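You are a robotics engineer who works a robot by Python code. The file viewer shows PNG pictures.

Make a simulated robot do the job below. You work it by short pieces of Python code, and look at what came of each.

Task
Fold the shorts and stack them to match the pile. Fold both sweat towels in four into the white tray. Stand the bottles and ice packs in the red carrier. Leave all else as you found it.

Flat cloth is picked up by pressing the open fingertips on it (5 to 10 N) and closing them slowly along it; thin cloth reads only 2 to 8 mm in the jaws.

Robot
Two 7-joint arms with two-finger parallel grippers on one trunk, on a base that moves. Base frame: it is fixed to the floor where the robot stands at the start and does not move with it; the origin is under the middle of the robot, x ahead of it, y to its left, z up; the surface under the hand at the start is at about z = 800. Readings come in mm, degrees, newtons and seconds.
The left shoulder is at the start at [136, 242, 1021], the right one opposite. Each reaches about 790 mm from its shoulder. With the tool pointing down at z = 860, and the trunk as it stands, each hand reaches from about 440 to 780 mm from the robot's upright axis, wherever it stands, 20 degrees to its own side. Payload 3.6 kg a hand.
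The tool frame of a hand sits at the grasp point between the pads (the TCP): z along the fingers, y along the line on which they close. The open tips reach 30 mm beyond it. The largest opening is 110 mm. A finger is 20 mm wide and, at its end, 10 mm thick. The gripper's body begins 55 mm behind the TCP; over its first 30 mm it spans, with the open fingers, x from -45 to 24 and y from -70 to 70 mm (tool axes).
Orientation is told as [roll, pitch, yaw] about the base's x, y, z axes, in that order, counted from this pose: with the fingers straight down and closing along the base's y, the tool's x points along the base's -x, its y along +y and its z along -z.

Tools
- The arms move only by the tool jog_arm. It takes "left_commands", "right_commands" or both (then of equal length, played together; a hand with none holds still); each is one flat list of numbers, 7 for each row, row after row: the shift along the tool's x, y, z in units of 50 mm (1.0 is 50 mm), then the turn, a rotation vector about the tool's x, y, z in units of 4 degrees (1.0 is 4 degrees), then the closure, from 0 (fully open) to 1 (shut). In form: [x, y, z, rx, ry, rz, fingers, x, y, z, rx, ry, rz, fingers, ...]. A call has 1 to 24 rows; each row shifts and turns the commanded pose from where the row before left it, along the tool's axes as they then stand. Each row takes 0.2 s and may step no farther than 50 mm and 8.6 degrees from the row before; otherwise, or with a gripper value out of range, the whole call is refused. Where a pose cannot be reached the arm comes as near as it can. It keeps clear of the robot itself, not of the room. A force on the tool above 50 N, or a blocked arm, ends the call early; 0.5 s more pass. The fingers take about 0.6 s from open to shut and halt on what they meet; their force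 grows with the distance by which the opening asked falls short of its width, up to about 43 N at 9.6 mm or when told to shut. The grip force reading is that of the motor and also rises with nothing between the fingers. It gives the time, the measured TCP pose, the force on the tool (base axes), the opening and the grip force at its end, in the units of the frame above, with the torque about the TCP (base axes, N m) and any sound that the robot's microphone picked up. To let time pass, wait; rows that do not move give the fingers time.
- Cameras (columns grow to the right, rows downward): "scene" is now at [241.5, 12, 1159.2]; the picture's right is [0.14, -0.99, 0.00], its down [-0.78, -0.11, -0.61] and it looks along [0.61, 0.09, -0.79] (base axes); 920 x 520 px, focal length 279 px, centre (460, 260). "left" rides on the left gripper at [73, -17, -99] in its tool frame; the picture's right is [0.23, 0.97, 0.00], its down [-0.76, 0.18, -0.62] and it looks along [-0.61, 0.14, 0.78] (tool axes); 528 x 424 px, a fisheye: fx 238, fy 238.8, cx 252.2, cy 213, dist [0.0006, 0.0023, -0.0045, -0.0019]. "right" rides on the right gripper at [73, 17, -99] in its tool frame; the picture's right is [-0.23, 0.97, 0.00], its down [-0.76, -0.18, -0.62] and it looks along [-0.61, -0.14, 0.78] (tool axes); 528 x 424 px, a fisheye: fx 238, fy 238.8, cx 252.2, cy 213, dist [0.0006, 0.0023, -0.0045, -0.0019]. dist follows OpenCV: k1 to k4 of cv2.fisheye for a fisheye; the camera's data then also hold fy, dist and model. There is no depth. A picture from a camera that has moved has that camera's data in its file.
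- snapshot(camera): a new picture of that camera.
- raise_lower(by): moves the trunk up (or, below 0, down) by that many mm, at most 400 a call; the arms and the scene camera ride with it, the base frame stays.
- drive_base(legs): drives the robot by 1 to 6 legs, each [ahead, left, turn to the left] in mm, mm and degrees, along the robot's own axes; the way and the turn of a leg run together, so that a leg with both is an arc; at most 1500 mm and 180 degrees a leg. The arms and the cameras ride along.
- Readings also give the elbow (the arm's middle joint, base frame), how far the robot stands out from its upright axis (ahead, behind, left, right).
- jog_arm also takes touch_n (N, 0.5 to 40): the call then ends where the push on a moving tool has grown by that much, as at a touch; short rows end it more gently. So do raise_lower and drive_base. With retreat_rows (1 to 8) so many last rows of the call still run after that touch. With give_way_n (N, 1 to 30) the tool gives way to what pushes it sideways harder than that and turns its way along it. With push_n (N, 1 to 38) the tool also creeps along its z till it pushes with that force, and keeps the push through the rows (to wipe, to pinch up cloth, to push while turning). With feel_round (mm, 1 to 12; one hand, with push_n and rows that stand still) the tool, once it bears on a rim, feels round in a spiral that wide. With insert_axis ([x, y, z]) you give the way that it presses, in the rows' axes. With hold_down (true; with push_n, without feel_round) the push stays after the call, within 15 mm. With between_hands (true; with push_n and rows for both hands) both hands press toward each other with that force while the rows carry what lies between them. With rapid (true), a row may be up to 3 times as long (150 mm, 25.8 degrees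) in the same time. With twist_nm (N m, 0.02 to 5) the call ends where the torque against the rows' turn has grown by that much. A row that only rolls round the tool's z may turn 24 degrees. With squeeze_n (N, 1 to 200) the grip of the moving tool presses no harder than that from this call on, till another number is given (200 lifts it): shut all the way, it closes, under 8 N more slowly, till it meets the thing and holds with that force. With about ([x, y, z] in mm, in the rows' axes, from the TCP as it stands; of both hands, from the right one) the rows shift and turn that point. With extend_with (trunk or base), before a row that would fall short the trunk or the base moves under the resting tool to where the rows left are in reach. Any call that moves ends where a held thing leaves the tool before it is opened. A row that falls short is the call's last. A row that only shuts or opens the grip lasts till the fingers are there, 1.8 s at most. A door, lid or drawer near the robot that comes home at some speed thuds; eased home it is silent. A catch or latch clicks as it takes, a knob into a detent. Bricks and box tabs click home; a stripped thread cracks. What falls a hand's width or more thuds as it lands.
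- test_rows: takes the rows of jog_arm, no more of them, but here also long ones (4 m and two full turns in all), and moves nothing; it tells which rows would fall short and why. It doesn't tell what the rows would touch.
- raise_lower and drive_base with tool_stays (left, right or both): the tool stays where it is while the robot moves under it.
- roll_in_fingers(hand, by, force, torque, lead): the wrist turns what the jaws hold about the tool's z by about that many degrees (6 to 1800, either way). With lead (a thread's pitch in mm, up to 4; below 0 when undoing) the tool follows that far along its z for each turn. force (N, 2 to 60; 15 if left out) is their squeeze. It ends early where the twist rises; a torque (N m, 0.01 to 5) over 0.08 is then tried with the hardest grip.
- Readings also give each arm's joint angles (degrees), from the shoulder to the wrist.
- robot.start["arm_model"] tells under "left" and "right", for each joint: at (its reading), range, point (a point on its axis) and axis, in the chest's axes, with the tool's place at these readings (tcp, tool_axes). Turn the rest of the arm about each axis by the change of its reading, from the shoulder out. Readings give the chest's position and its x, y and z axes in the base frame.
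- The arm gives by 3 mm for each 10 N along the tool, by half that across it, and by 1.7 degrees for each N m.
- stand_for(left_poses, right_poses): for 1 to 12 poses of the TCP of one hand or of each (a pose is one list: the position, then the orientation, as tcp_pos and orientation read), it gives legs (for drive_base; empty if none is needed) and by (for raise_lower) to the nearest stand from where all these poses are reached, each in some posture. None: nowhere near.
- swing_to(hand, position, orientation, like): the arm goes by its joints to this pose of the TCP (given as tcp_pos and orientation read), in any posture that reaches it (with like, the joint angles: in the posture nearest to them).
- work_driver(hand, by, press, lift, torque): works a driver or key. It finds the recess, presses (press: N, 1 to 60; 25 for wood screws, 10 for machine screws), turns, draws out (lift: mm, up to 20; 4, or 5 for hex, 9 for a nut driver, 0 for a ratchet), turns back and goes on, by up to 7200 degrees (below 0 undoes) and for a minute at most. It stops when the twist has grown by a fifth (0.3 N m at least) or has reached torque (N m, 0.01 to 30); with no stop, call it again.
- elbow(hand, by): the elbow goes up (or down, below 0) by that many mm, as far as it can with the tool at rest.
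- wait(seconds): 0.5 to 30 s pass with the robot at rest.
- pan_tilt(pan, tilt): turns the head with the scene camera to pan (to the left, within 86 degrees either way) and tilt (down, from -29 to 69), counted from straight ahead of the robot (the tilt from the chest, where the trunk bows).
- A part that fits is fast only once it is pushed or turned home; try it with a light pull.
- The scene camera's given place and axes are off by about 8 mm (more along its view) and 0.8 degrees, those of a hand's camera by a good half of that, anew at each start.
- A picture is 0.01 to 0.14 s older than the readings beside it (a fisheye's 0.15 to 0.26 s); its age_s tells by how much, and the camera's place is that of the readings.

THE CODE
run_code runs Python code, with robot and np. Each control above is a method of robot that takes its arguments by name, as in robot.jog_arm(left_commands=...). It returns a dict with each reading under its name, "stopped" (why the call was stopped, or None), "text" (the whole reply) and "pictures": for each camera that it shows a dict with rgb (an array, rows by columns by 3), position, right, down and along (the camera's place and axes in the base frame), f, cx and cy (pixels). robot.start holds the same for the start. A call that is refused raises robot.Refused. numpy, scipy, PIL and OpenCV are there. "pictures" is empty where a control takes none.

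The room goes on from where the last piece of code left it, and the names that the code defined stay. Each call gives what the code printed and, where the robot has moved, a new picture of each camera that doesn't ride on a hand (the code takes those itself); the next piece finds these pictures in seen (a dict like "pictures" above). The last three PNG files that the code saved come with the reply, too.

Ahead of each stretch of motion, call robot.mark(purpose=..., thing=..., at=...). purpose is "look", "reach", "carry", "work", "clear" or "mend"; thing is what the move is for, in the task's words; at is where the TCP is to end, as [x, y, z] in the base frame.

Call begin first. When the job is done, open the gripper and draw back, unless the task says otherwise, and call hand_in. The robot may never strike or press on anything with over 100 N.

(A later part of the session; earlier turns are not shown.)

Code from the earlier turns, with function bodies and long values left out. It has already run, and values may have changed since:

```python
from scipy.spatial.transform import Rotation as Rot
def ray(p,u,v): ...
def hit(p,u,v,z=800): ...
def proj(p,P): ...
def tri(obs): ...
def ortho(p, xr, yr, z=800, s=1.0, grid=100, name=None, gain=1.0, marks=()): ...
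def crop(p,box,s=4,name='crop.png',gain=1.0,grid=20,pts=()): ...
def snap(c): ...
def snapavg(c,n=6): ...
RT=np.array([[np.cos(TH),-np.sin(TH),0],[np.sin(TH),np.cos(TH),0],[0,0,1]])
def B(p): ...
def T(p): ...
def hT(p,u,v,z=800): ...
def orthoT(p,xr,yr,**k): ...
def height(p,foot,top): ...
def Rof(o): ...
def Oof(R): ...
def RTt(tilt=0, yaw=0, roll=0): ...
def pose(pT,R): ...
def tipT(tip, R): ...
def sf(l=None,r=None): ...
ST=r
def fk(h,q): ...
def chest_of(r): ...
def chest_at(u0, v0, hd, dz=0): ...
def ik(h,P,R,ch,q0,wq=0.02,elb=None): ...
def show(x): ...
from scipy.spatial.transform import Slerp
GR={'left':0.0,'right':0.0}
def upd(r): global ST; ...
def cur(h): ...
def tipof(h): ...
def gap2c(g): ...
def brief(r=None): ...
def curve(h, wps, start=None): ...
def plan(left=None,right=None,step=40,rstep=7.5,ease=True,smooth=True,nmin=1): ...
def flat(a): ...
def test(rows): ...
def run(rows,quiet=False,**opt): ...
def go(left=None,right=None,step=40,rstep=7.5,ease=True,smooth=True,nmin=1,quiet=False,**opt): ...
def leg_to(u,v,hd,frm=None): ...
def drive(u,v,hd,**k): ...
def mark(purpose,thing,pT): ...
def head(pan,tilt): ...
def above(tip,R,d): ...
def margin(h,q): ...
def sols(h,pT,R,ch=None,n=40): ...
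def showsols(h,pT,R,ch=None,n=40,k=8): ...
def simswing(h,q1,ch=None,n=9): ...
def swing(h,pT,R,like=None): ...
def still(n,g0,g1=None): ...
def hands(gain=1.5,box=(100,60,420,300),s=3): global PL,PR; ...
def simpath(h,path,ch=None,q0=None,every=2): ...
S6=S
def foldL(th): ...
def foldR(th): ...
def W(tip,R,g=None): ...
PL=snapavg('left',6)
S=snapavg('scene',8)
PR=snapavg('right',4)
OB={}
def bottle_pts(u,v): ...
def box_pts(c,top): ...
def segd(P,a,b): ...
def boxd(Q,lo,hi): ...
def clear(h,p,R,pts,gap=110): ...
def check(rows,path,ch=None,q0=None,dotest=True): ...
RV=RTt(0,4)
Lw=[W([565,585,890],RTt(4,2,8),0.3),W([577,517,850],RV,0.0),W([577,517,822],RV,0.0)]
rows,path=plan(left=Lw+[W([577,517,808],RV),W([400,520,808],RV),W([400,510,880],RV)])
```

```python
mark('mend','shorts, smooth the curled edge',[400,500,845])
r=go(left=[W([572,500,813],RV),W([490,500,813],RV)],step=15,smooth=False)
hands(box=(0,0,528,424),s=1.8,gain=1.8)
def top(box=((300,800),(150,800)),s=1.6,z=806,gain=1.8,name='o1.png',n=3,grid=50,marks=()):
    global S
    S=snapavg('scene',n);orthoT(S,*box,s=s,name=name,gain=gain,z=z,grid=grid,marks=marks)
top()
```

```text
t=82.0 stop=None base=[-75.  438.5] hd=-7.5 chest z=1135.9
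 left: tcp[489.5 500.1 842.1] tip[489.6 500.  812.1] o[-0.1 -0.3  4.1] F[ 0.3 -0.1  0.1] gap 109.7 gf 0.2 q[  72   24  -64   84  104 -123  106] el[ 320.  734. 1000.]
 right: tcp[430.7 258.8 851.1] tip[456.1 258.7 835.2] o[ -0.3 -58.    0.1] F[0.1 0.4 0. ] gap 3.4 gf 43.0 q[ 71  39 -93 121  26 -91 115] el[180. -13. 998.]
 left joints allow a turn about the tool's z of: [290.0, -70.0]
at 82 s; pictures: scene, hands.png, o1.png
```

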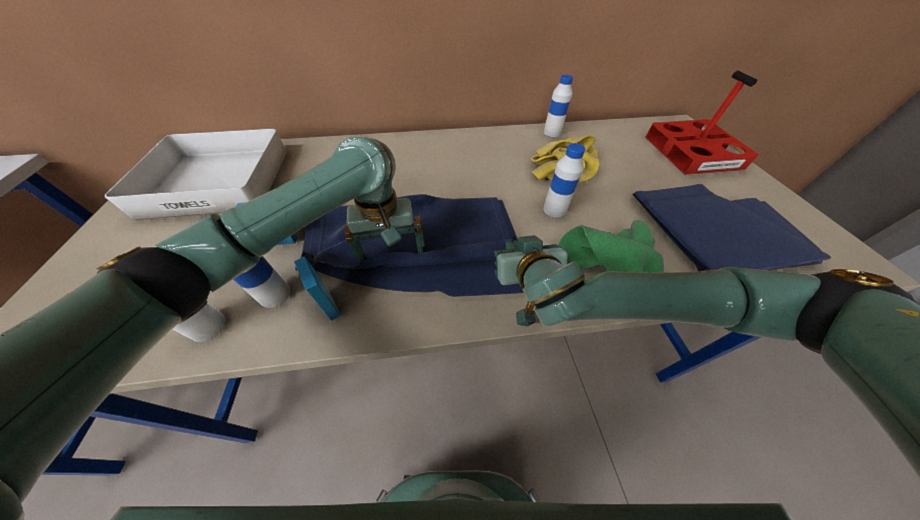

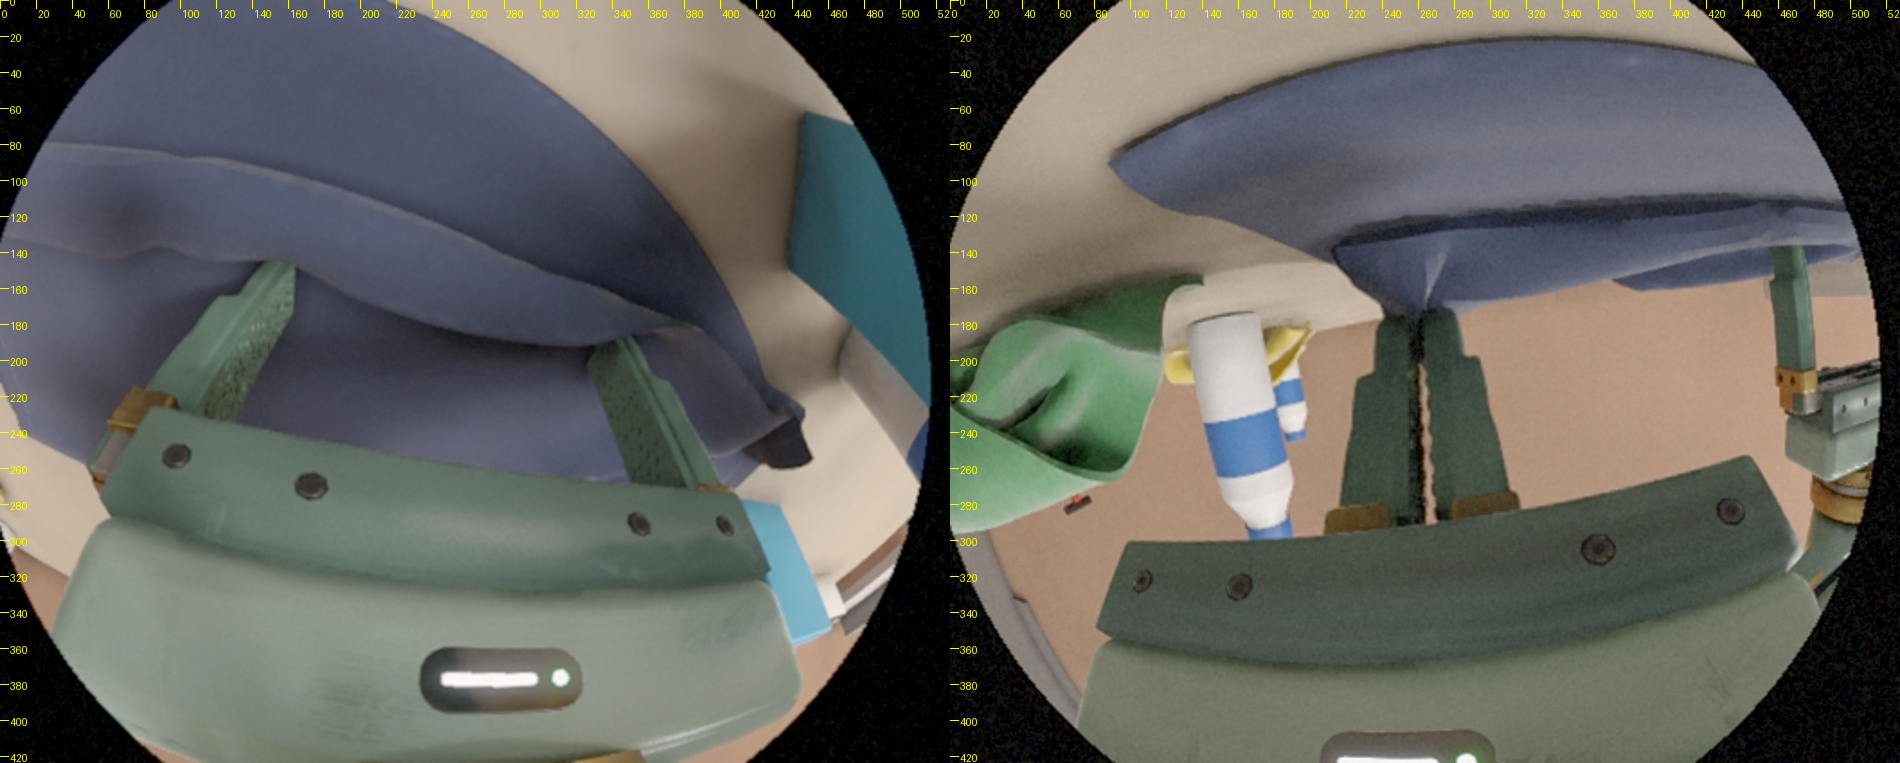

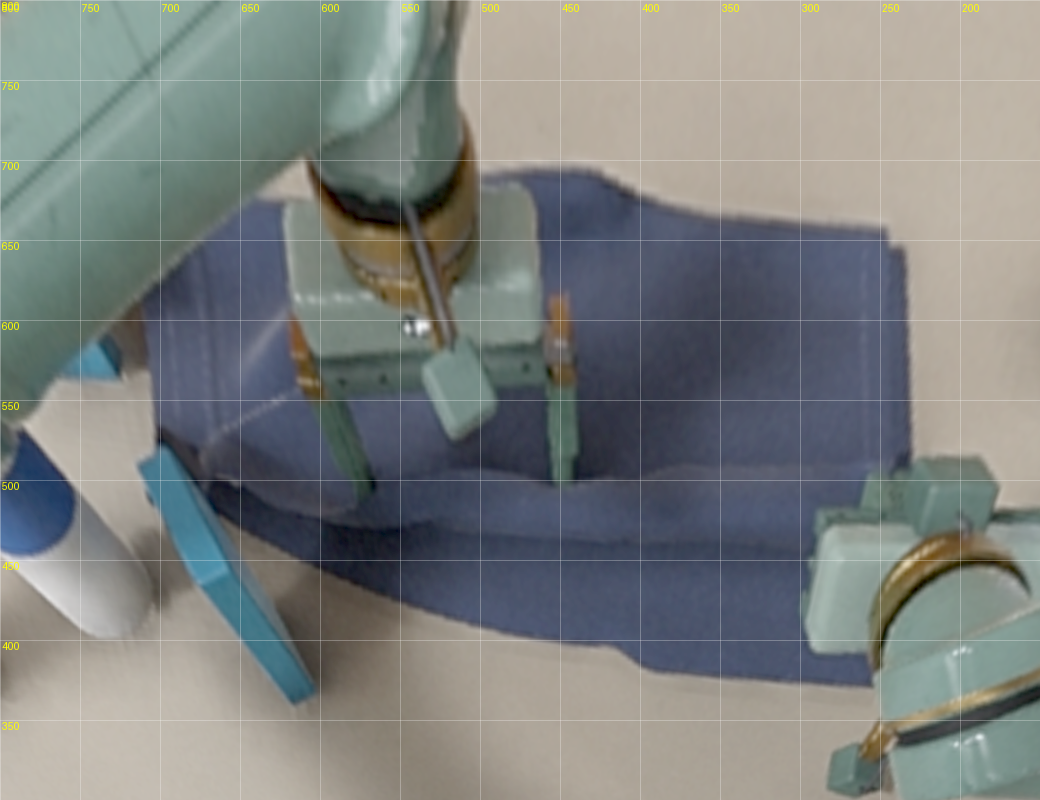

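```python
OB['b3']=bottle_pts(378,826)
rows,path=plan(left=[W([395,497,813],RV),W([385,495,840],RV)],step=16,smooth=False)
if check(rows,path):
    run(rows)
    hands(box=(0,0,528,424),s=1.8,gain=1.8);top()
```

```text
left n 9 clear (29, 'b3/upper', 6) ik err 0.0 margin 33 q [  75.   32.  -72.  111.  114. -126.  130.] elb [ 315.  772. 1016.]
  every row is in reach
t=84.2 stop=None base=[-75.  438.5] hd=-7.5 chest z=1135.5
 left: tcp[384.9 495.3 871.1] tip[384.9 495.3 841.1] o[0.  0.  3.8] F[ 0.2 -0.1  0. ] gap 109.7 gf 0.0 q[  75   32  -72  111  115 -126  130] el[ 315.  773. 1017.]
 right: tcp[430.7 258.7 851.1] tip[456.2 258.6 835.2] o[ -0.3 -58.    0.1] F[0.1 0.1 0.1] gap 3.4 gf 43.1 q[ 71  39 -93 121  26 -91 115] el[180. -13. 998.]
 left joints allow a turn about the tool's z of: [320.0, -50.0]
at 84 s; pictures: scene, hands.png, o1.png
```

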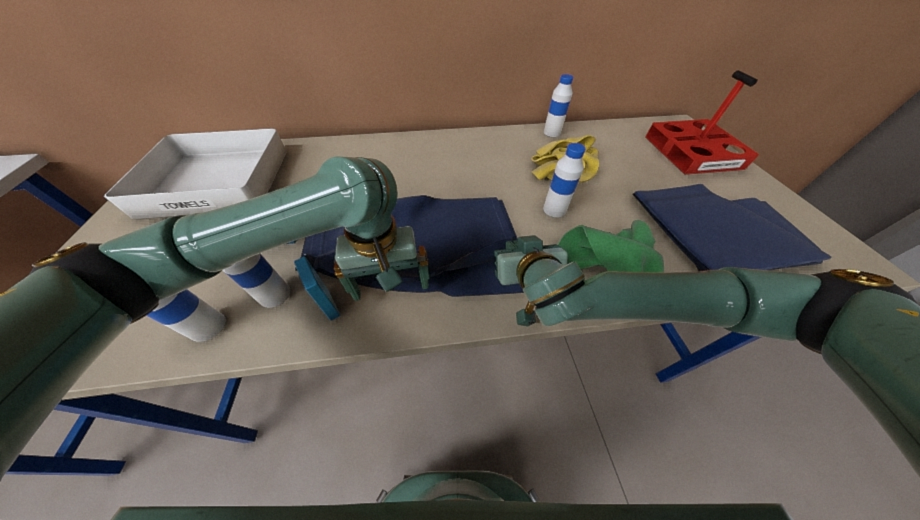

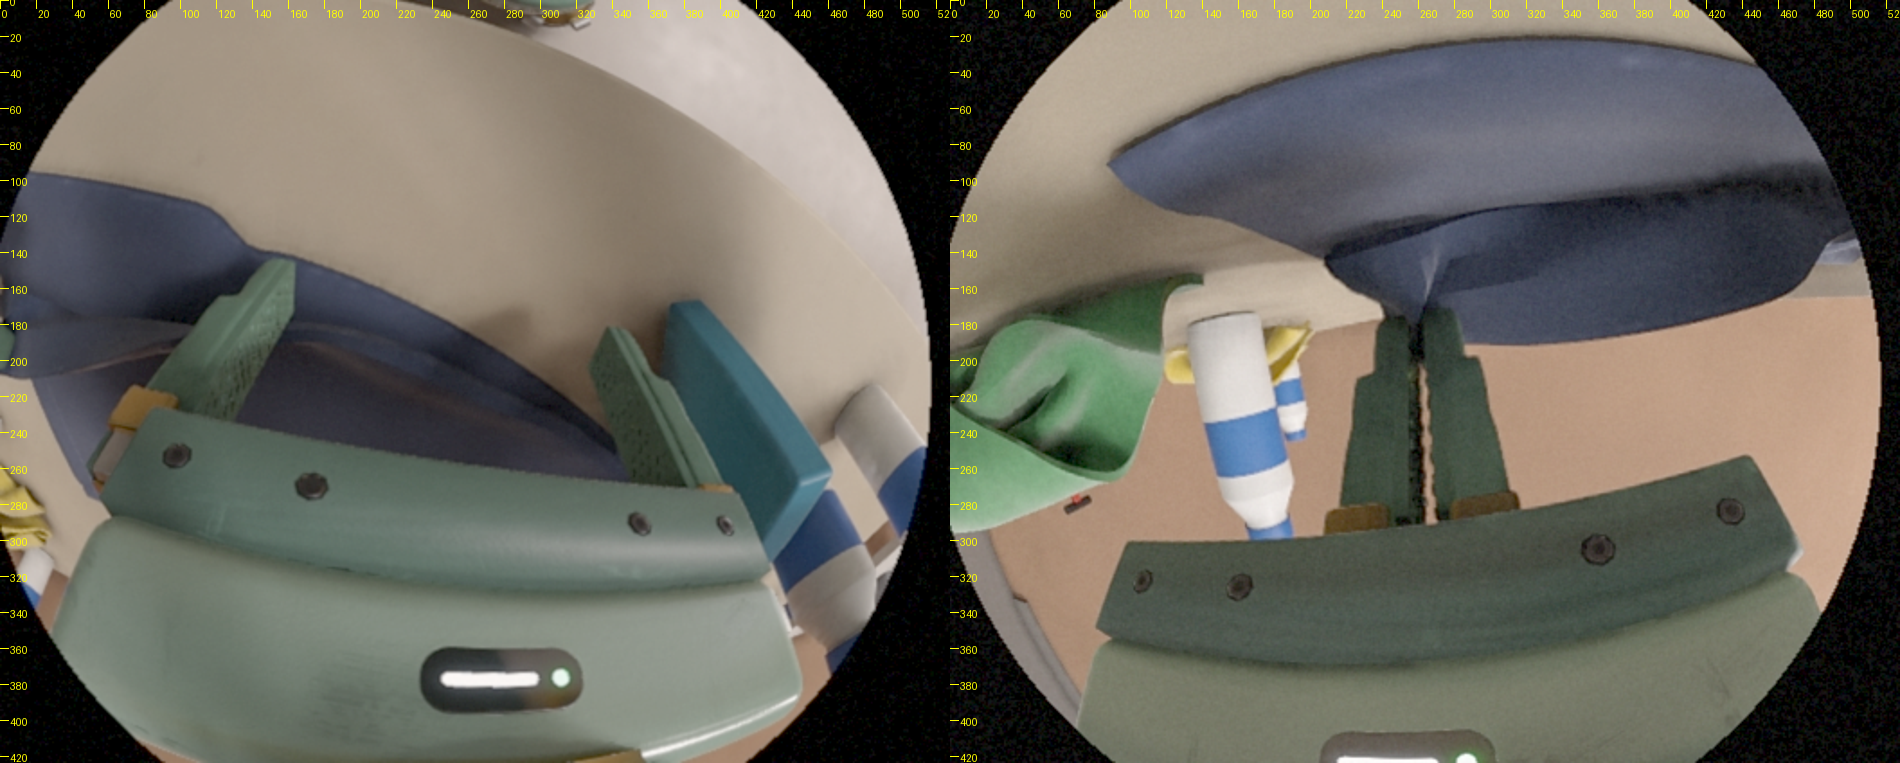

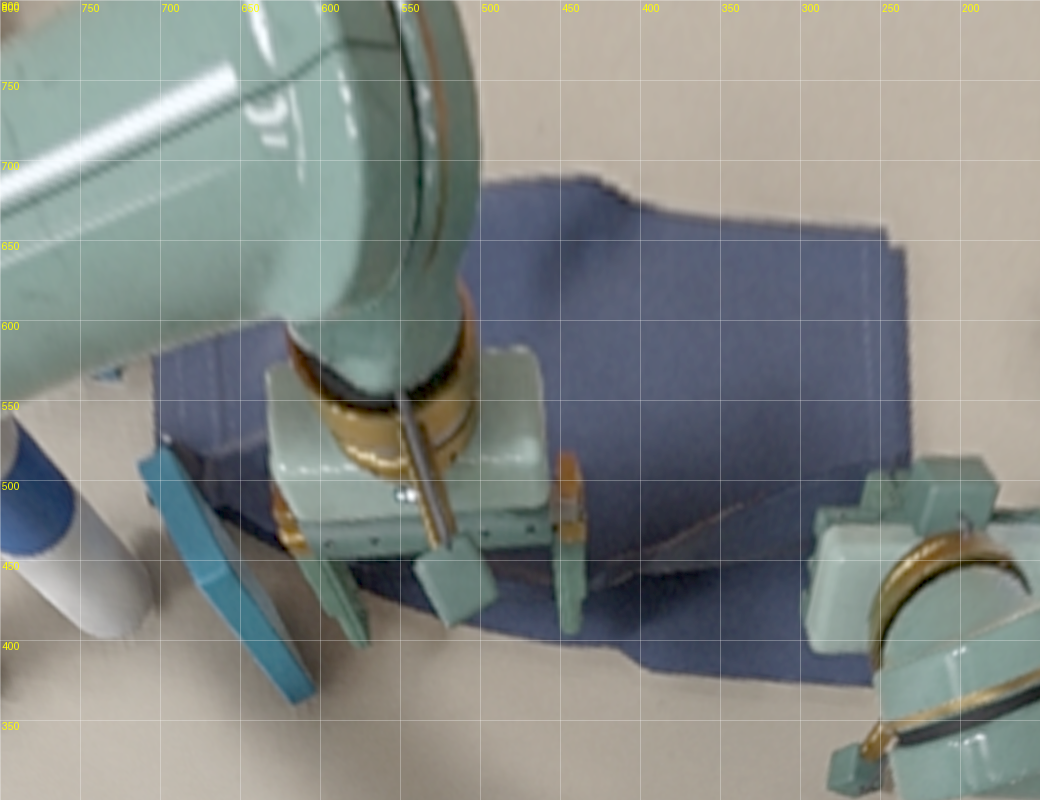

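```python
mark('clear','shorts, hem corner',[400,250,930])
go(right=[W([428,256,836],RTt(60),1.0)],step=15,quiet=True)
run({'right':still(1,gap2c(40))},quiet=True)
rows,path=plan(right=[W([385,256,858],RTt(58),gap2c(50)),W([420,230,940],RTt(25),0.0)],left=[W([400,505,900],RV),W([480,600,1010],RTt(10),0.0)],step=35)
if check(rows,path):
    run(rows);top(n=6,s=2);hands(box=(0,0,528,424),s=1.8,gain=1.8)
```

```text
left n 8 clear (33, 'iA/fing', 2) ik err 0.0 margin 26 q [  95.   44.  -64.  104.  134. -138.  116.] elb [ 310.  833. 1117.]
  right n 8 clear (151, 'b1/fing', 7) ik err 0.0 margin 6 q [  89.   41.  -75.  120.   99. -112.  104.] elb [ 205.  -27. 1087.]
  every row is in reach
t=88.3 stop=None base=[-75.  438.5] hd=-7.5 chest z=1135.4
 left: tcp[ 474.1  599.8 1039.8] tip[ 479.3  600.  1010.3] o[  0.3 -10.1   0.4] F[ 0.  -0.2  0.2] gap 109.7 gf 0.1 q[  96   44  -64  105  134 -138  117] el[ 310.  834. 1120.]
 right: tcp[408.3 231.2 967.9] tip[420.9 231.2 940.7] o[ -0.2 -24.9   0.3] F[-0.2  0.5 -0.2] gap 110.0 gf 0.1 q[  89   40  -74  120  100 -113  104] el[ 206.  -25. 1085.]
 left joints allow a turn about the tool's z of: [300.0, -70.0] | right joints allow a turn about the tool's z of: [70.0, -280.0]
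at 88 s; pictures: scene, o1.png, hands.png
```

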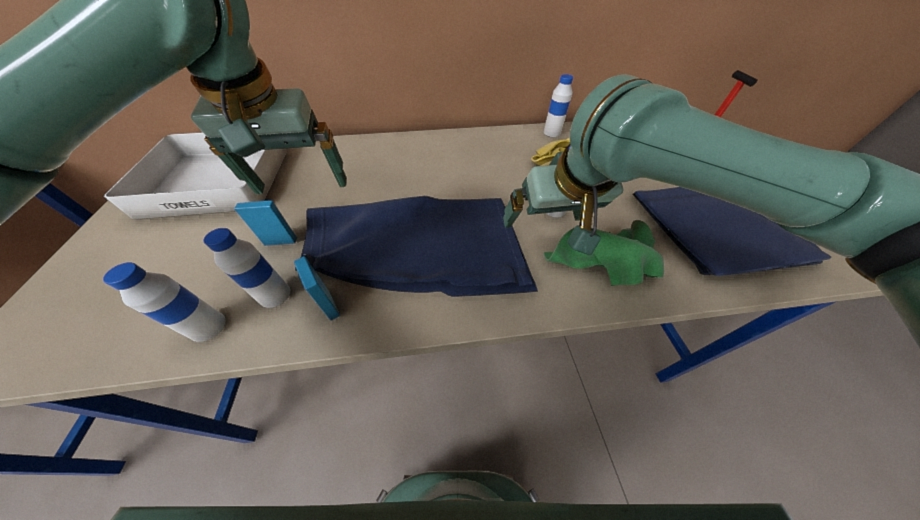

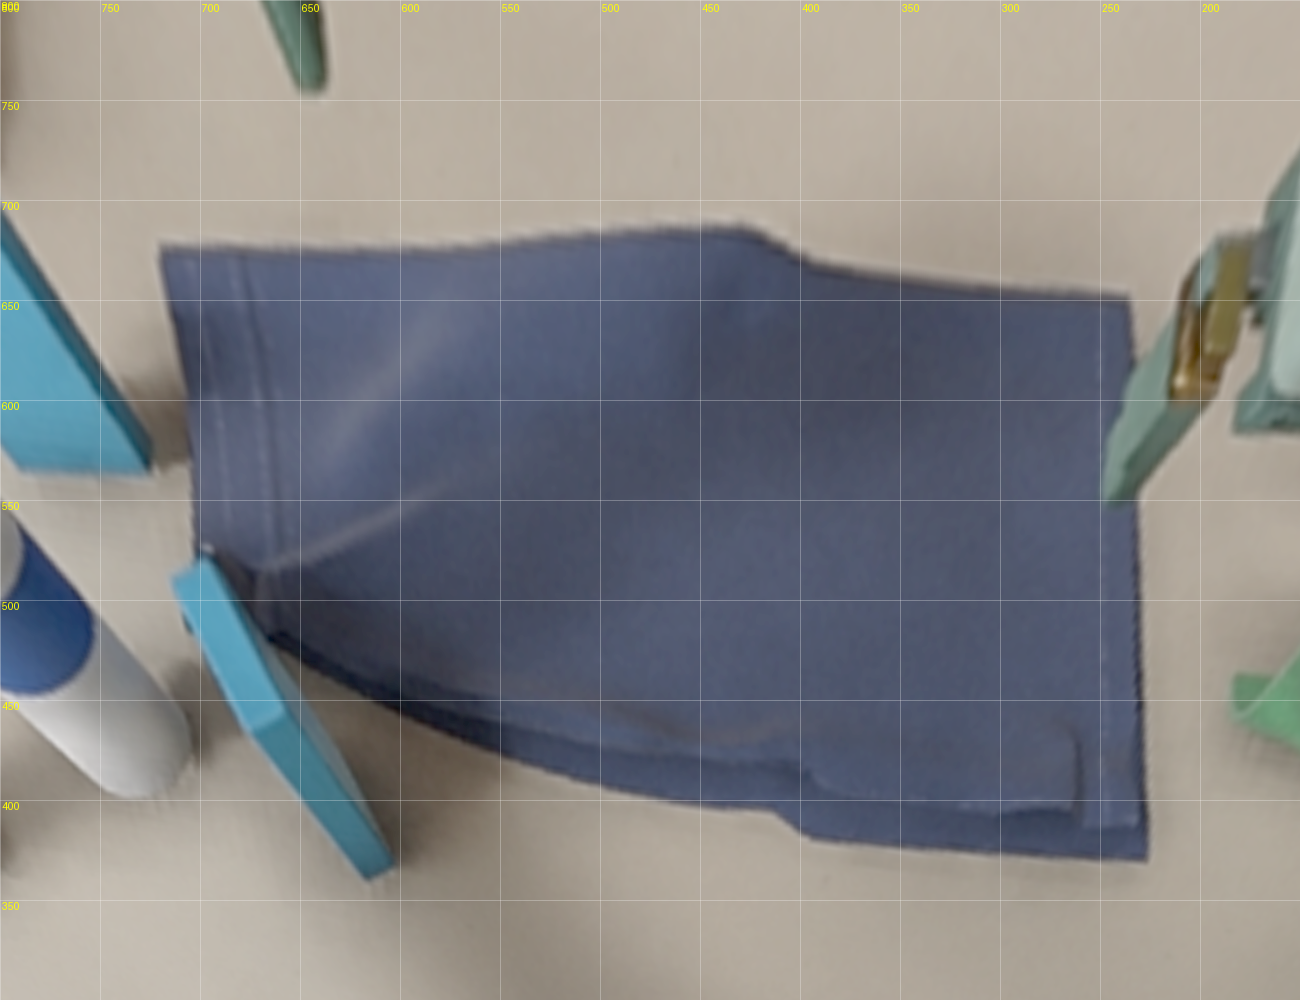

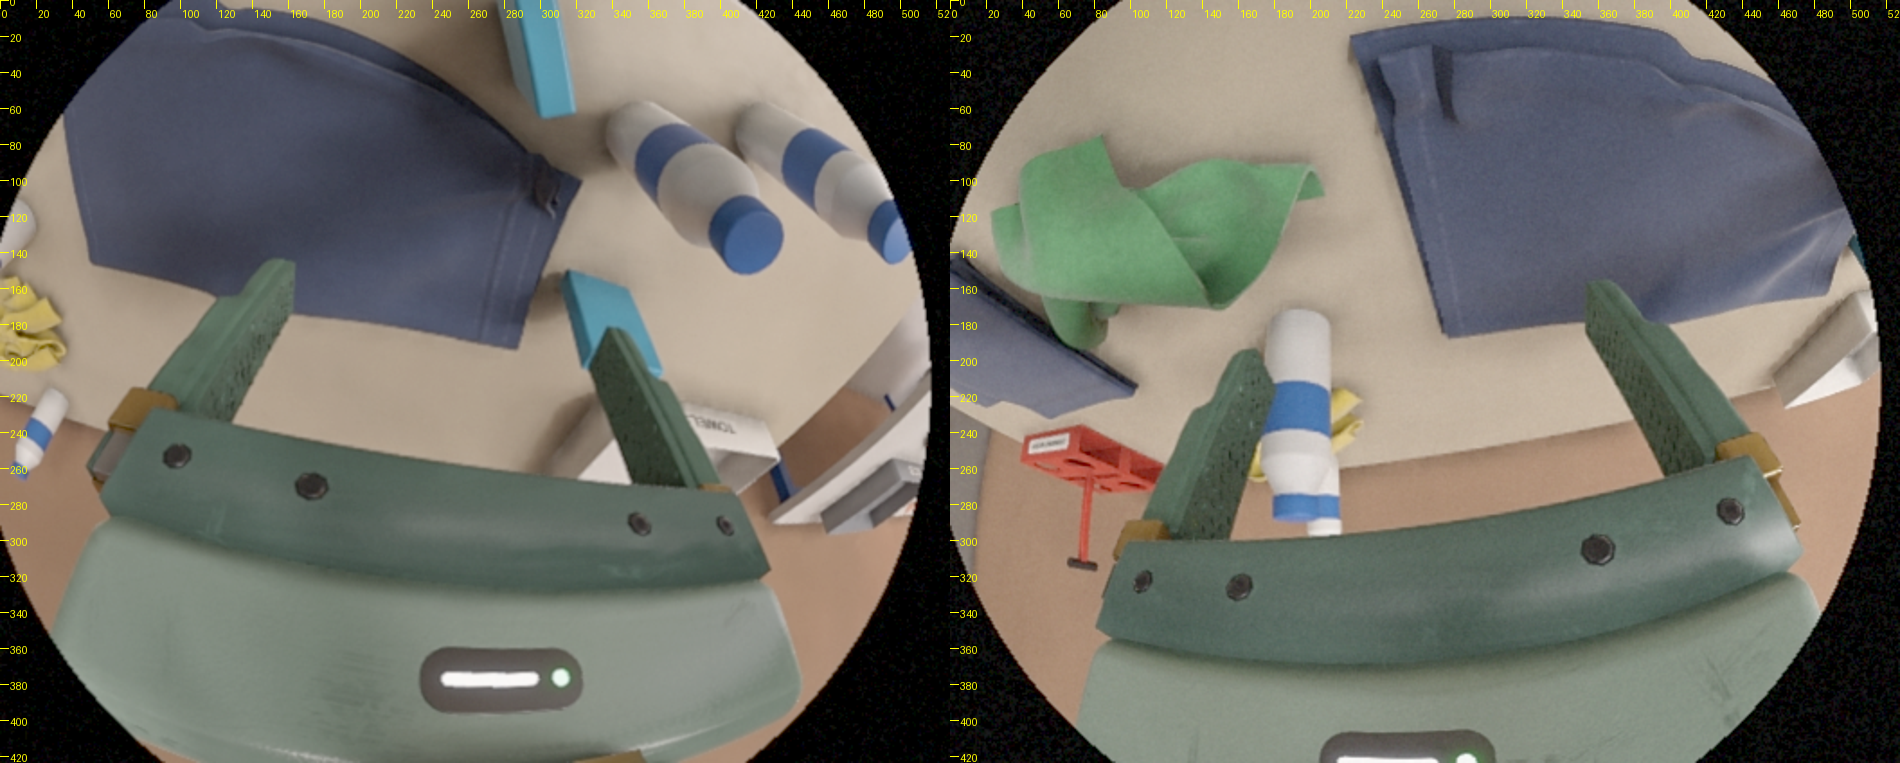

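```python
ch=chest_at(40,760,-25,80)
def ride(h,u,v,hd,dz=0):
    x,y,a=ST['robot x, y, heading'];b0=T([x,y,0]);p,R=cur(h);Q=Rot.from_euler('z',hd-(a+14),degrees=True).as_matrix()
    return Q@(p-b0)+[u,v,dz],Q@R
def simseq(h,wps,ch,q0=None,verbose=True):
    q=np.array(q0 if q0 is not None else ST[h+'_joint angles'])
    for i in range(len(wps)-1):
        (p0,Ra),(p1,Rb)=wps[i][:2],wps[i+1][:2];sl=Slerp([0,1],Rot.from_matrix([Ra,Rb]));w=(1e9,);me=0;mm=1e9
        for s in np.linspace(0,1,7)[1:]:
            p=np.array(p0)+(np.array(p1)-p0)*s;R=sl(s).as_matrix()
            q,e,a,pts=ik(h,B(p),R,ch,q,wq=0.05);w=min(w,clear(h,p,R,pts,50));me=max(me,e);mm=min(mm,margin(h,q).min())
        if verbose: print(' ',h,i,np.round(p1),q.round(),'err',round(me,1),'m',round(mm),w,'elb',pts[3].round(),'wr',pts[5].round())
    return q
qL=simseq('left',[ride('left',40,760,-25,80),W([640,710,960],RTt(0,-100)),W([652,692,860],RTt(0,-178)),W([652,692,808],RTt(0,-178)),W([690,580,910],RTt(0,-175))],ch)
qR=simseq('right',[ride('right',40,760,-25,80),W([520,580,960],RTt(10,0)),W([525,590,860],RTt(10,0))],ch)
qL2=simseq('left',[W([690,580,910],RTt(0,-175)),W([620,560,1080],RTt(0,-135))],ch,qL)
qR2=simseq('right',[W([525,590,860],RTt(10,0)),W([510,450,1080],RTt(0,45))],ch,qR)
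```

```text
left 0 [640. 710. 990.] [  64.   21.  -39.   77.  112. -152.   21.] err 0.0 m 12 (56, 'iB/fing') elb [ 476.  926. 1079.] wr [ 640.  710. 1180.]
  left 1 [652. 692. 890.] [  57.   13.  -34.   63.   81. -129.  -84.] err 0.0 m 12 (28, 'iB/fing') elb [ 447.  893. 1039.] wr [ 652.  692. 1080.]
  left 2 [652. 692. 838.] [  55.   12.  -36.   56.   72. -116.  -93.] err 0.0 m 35 (18, 'iB/body') elb [ 440.  889. 1030.] wr [ 652.  692. 1028.]
  left 3 [690. 580. 940.] [  83.   -8.  -39.   11.   67. -100. -104.] err 9.9 m 9 (24, 'iB/body') elb [ 443.  764. 1171.] wr [ 673.  593. 1131.]
  right 0 [515. 580. 990.] [  82.    5.  -78.   80.  103. -111.   83.] err 0.0 m 28 (100, 'iA/fing') elb [ 269.  386. 1146.] wr [ 482.  580. 1177.]
  right 1 [520. 590. 890.] [ 72.   1. -81.  71.  88. -99.  74.] err 0.0 m 24 (48, 'iA/cam') elb [ 260.  411. 1091.] wr [ 487.  590. 1077.]
  left 0 [ 620.  560. 1110.] [  87.   -8.  -29.   40.  100. -158.  -13.] err 5.0 m 6 (139, 'iB/fing') elb [ 447.  766. 1193.] wr [ 620.  560. 1300.]
  right 0 [ 510.  450. 1110.] [  96.   13.  -72.   68.  133. -135.   34.] err 0.0 m 28 (84, 'iA/fing') elb [ 253.  341. 1223.] wr [ 510.  450. 1300.]
at 88 s; pictures: none, as the robot has not moved
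```

```python
mark('reach','shorts, waistband',[652,692,838])
upd(robot.raise_lower(by=80))
drive(85,690,-20)
RLw=RTt(0,-178)
rows,path=plan(left=[W([650,695,970],RTt(-8,-110),gap2c(60)),W([654,692,860],RLw,gap2c(42))],right=[W([470,400,1000],RTt(18,-5)),W([470,410,985],RTt(12,0),gap2c(70))],rstep=8.3)
if check(rows,path):
    run(rows);top(n=4,s=1.6);hands(box=(0,0,528,424),s=1.8,gain=1.8)
```

```text
t=92.1 stop=None base=[ 81.5 693.3] hd=-20.0 chest z=1216.0
 left: tcp[ 656.1  727.4 1119.4] tip[ 661.2  726.4 1089.8] o[  0.1  -9.9 -12.4] F[0.2 0.  0.1] gap 109.7 gf 0.1 q[ 110   45  -91   98  128 -112   97] el[ 515.  999. 1268.]
 right: tcp[ 511.4  381.5 1047.5] tip[ 523.8  378.6 1020.3] o[ -0.4 -25.  -12.1] F[0.1 0.2 0.2] gap 110.0 gf 0.1 q[  94   40  -85  114   97 -101   98] el[ 239.  184. 1203.]
  left n 22 clear (38, 'iB/fing', 16) ik err 0.0 margin 36 q [  65.   31.  -64.   82.  100. -115.  -76.] elb [ 503.  939. 1076.]
  right n 22 clear (183, 'iA/fing', 13) ik err 0.0 margin 22 q [  92.   40.  -87.  116.  109. -102.   89.] elb [ 241.  186. 1194.]
  every row is in reach
t=97.6 stop=None base=[ 81.6 693.3] hd=-20.0 chest z=1215.7
 left: tcp[653.5 691.7 890. ] tip[653.4 691.8 860. ] o[  -0.1   -0.2 -177.9] F[-0.  -0.2  0.3] gap 42.8 gf 0.0 q[  65   31  -64   82  100 -115  -76] el[ 503.  939. 1075.]
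 right: tcp[ 463.6  410.1 1014.3] tip[469.8 410.  985. ] o[ -0.2 -12.1  -0.1] F[-0.4 -0.1  0.3] gap 69.1 gf 0.0 q[  93   40  -88  117  109 -102   89] el[ 241.  186. 1196.]
 left joints allow a turn about the tool's z of: [90.0, -250.0] | right joints allow a turn about the tool's z of: [90.0, -280.0]
at 98 s; pictures: scene, o1.png, hands.png
```

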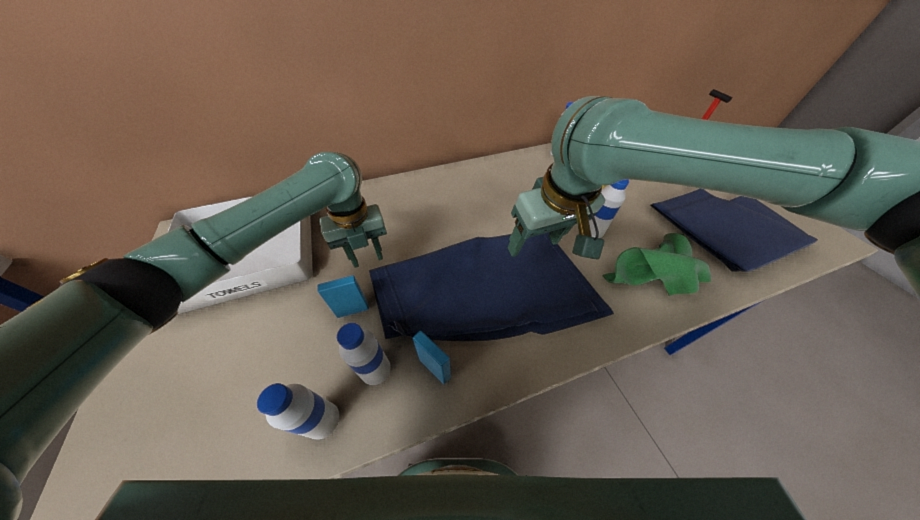

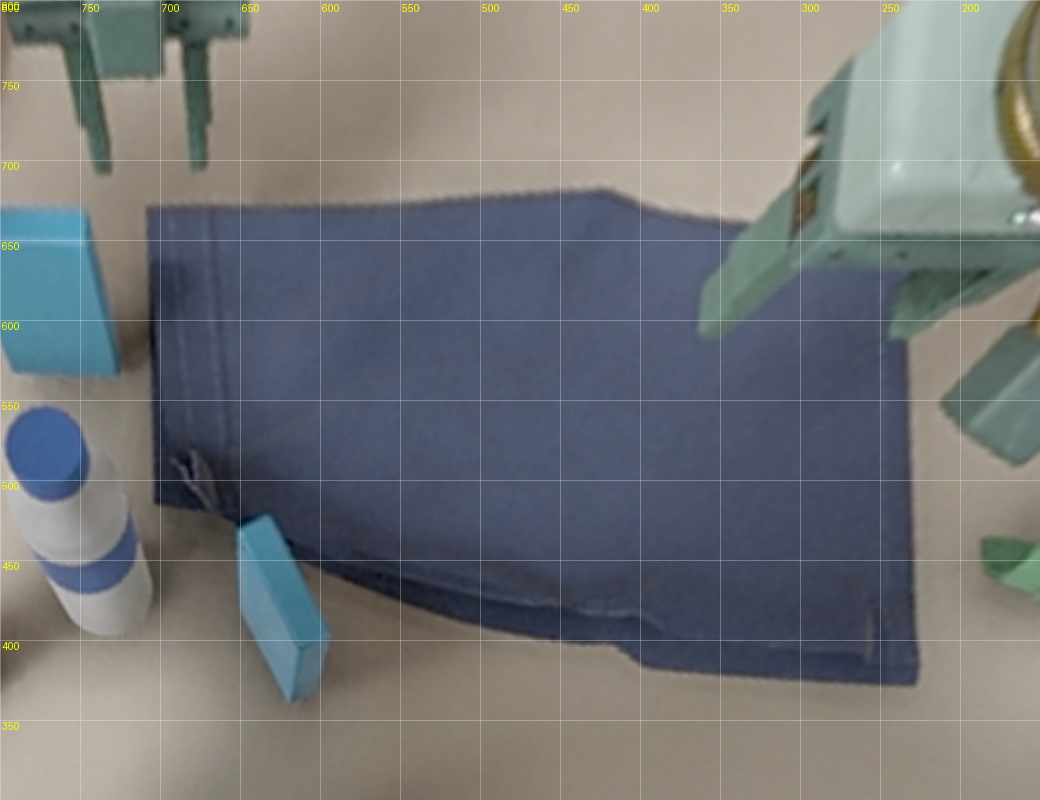

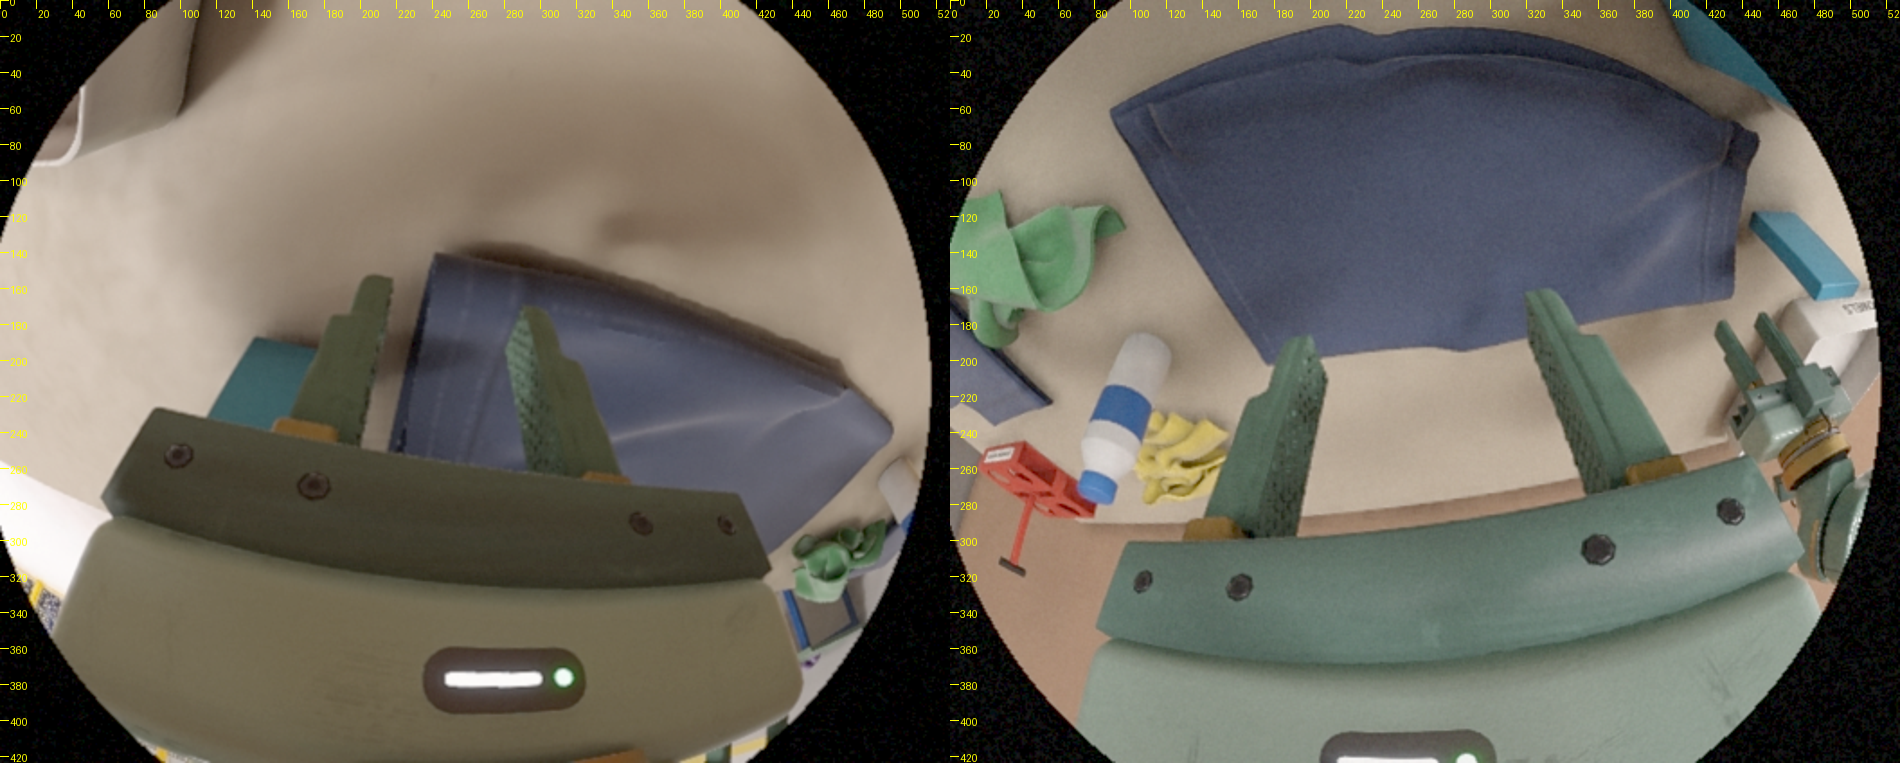

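```python
for z in (803,810,818): print(z,hT(PL,241.5,141,z),hT(PL,229,200,z),hT(PL,218,250,z),hT(PL,340,165,z))
print('iceB',hT(PL,141,188,800),hT(PL,175,193,800))
print(show(tri([(PL,241.5,141),(S,369.5,270),(PR,435,164.5)])))
crop(S,(360,255,450,355),s=10,name='c1.png',gain=2.2,grid=10)
crop(PL,(180,120,340,260),s=7,name='c2.png',gain=2.0,grid=10)
```

```text
803 [653.  701.8 803. ] [591.6 699.1 803. ] [518.6 697.3 803. ] [656.7 611.1 803. ]
810 [655.8 702.2 810. ] [596.7 699.6 810. ] [526.4 697.8 810. ] [659.3 614.9 810. ]
818 [658.9 702.6 818. ] [602.5 700.1 818. ] [535.4 698.5 818. ] [662.3 619.3 818. ]
iceB [581.3 789.5 800. ] [584.  752.9 800. ]
(array([654.6, 708.4, 826.2]), [array([-9.5,  7.5]), array([-1.5,  0.6]), array([-5.2,  2.7])])
at 98 s; pictures: c1.png, c2.png
```

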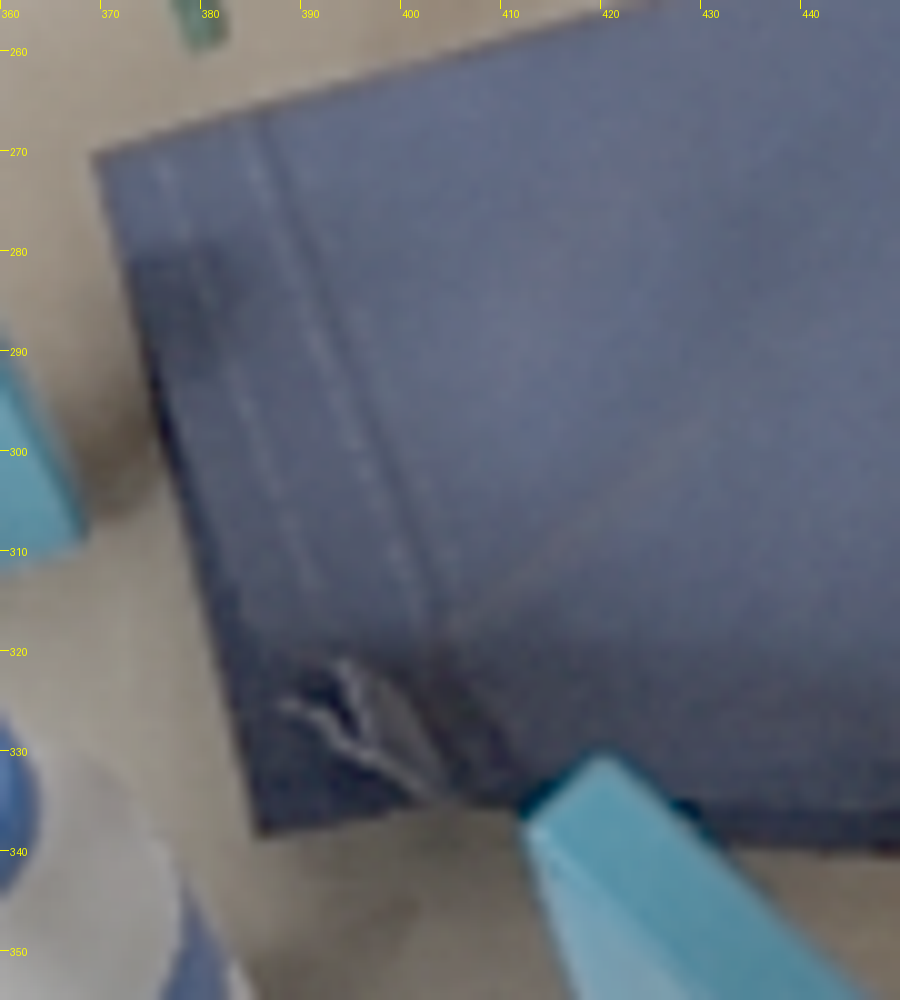

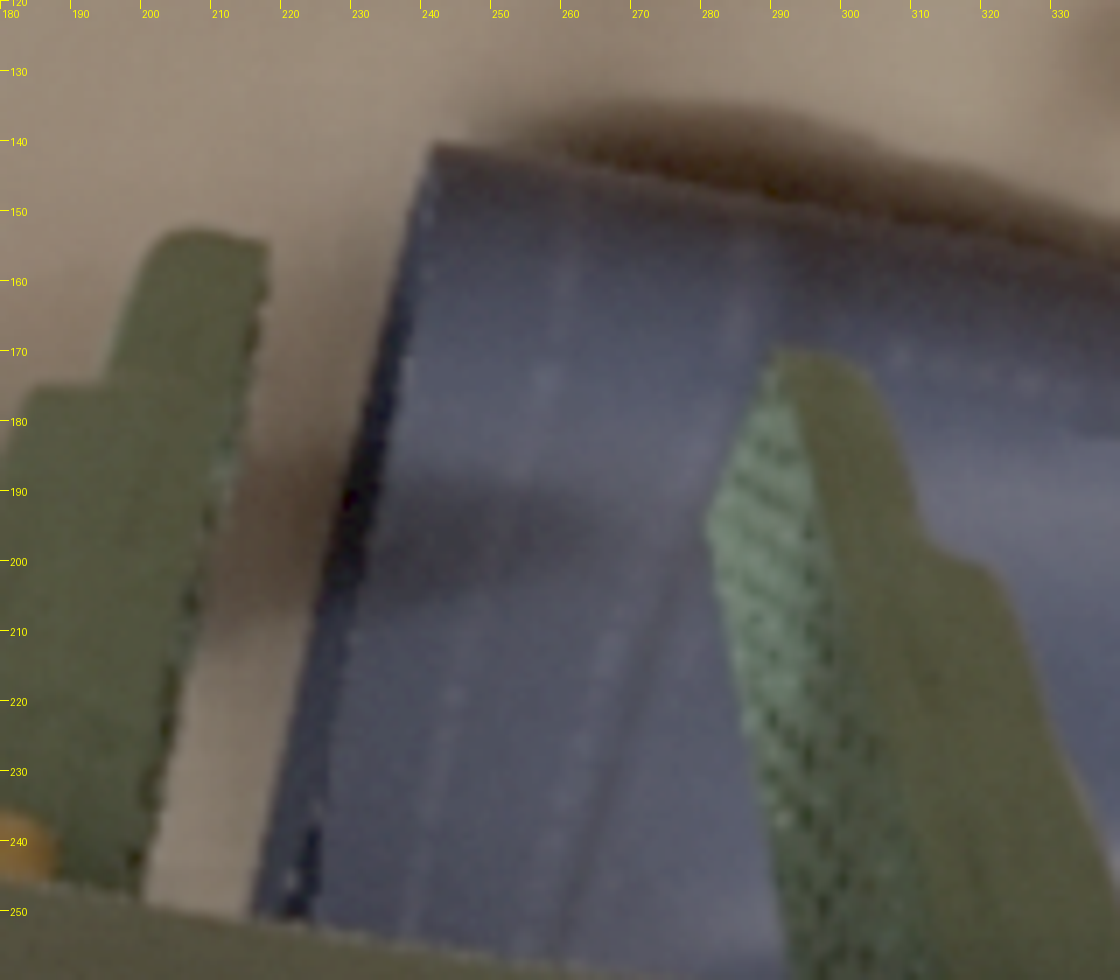

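```python
def rotT(ax,deg,R): return RT@Rot.from_euler(ax,deg,degrees=True).as_matrix()@RT.T@R
RLw=rotT('x',-7,RTt(7,-178))
rows,path=plan(left=[W([644,684,835],RLw),W([644,684,816],RLw,gap2c(42))],step=20)
check(rows,path)
mark('reach','shorts, waistband',tipT([644,684,808],RLw))
run(rows,quiet=True)
def press(hs,n=8,f=7): return run({h:still(n,GR[h]) for h in hs},push_n=f,hold_down=True)
def close(hs,n=7,f=7):
    r=run({h:np.vstack([still(n,GR[h],1.0),still(1,1.0)]) for h in hs},push_n=f);return r
r=press(['left'],7,8)
hands(box=(100,60,420,300))
```

```text
left n 4 clear (20, 'iB/body', 2) ik err 0.0 margin 51 q [  59.   29.  -59.   74.  100. -106.  -89.] elb [ 489.  936. 1050.]
  every row is in reach
t=100.4 stop=None base=[ 81.6 693.3] hd=-20.0 chest z=1215.6
 left: tcp[646.7 686.5 837.4] tip[643.4 682.9 807.8] o[   6.7   -6.6 -179.2] F[0.7 2.2 7.9] gap 42.8 gf 0.2 q[  58   29  -59   74   98 -105  -90] el[ 487.  935. 1047.]
 right: tcp[ 463.1  410.4 1014.3] tip[469.4 410.3 985. ] o[ -0.2 -12.1  -0.1] F[-0.1 -0.   0.2] gap 69.1 gf 0.0 q[  93   40  -88  117  109 -102   89] el[ 241.  186. 1195.]
 left joints allow a turn about the tool's z of: [80.0, -260.0]
at 100 s; pictures: scene, hands.png
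```

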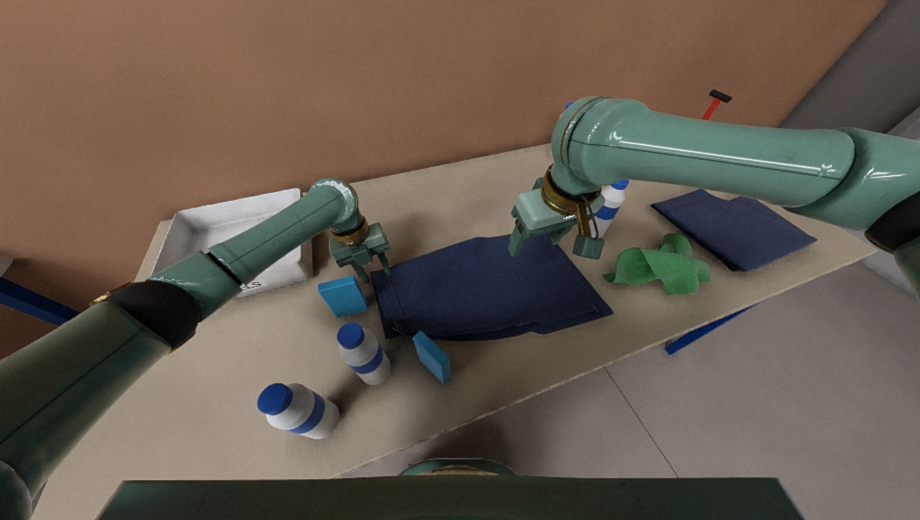

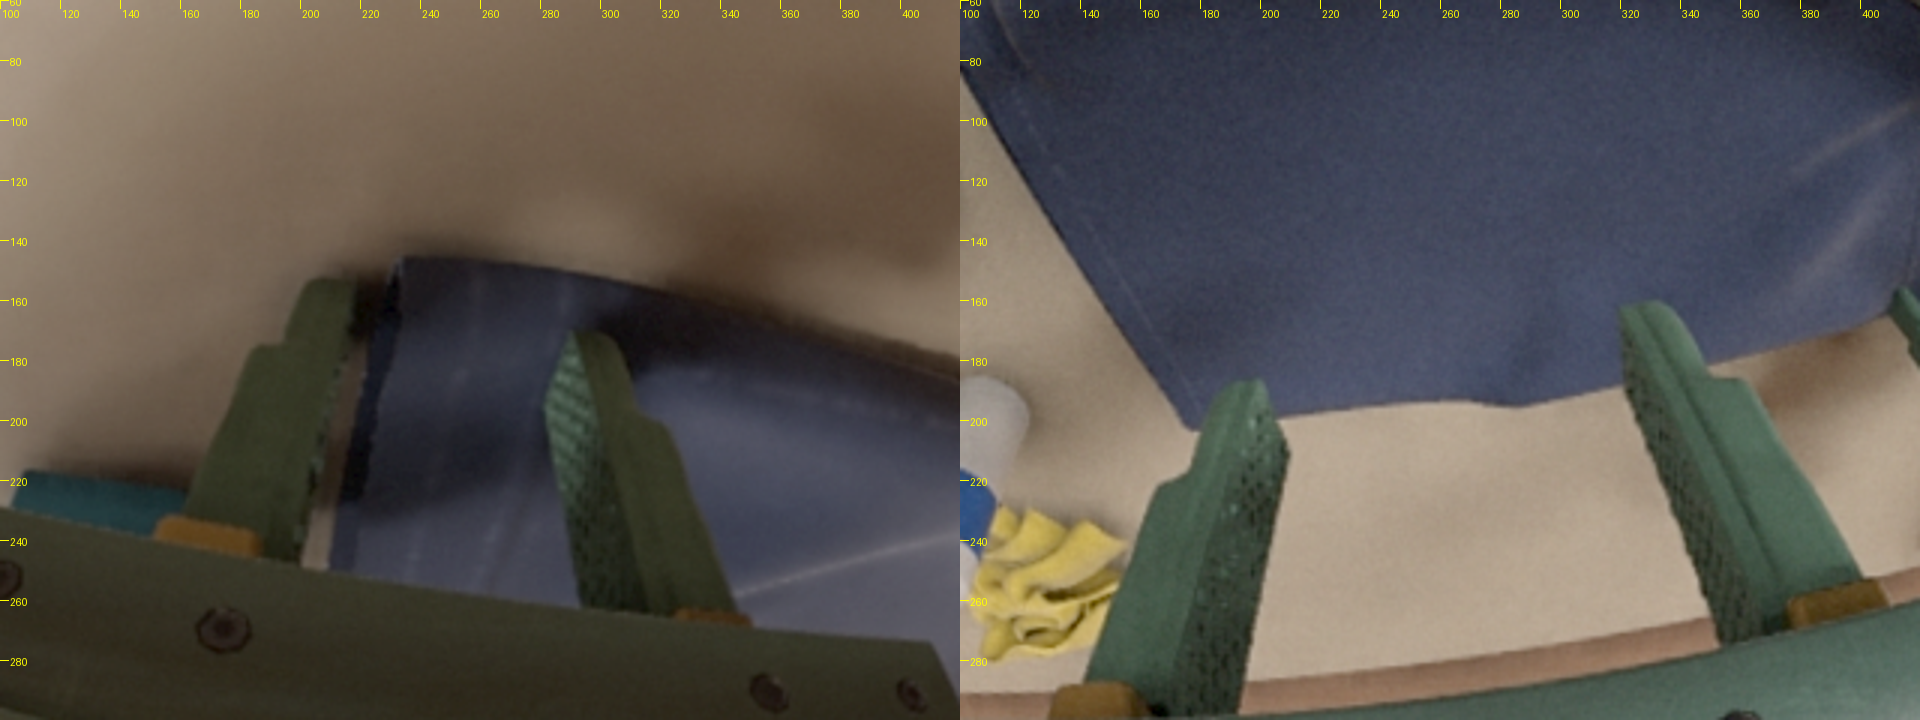

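```python
a=still(7,GR['left'],1.0);a[:6,1]=14/6/50
r=run({'left':np.vstack([a,still(1,1.0)])},push_n=7)
hands(box=(100,60,420,300))
```

```text
t=102.4 stop=None base=[ 81.6 693.3] hd=-20.0 chest z=1215.6
 left: tcp[646.8 673.  838.4] tip[643.2 669.  808.9] o[   7.5   -7.1 -179.2] F[-0.8  1.4  7.6] gap 6.5 gf 33.9 q[  59   27  -59   72   98 -105  -90] el[ 489.  924. 1047.]
 right: tcp[ 463.1  410.1 1014.4] tip[469.4 410.1 985.1] o[ -0.1 -12.1  -0.1] F[-0.1  0.2  0.5] gap 69.1 gf 0.0 q[  93   40  -88  117  109 -102   89] el[ 241.  186. 1195.]
 left joints allow a turn about the tool's z of: [80.0, -260.0]
at 102 s; pictures: scene, hands.png
```

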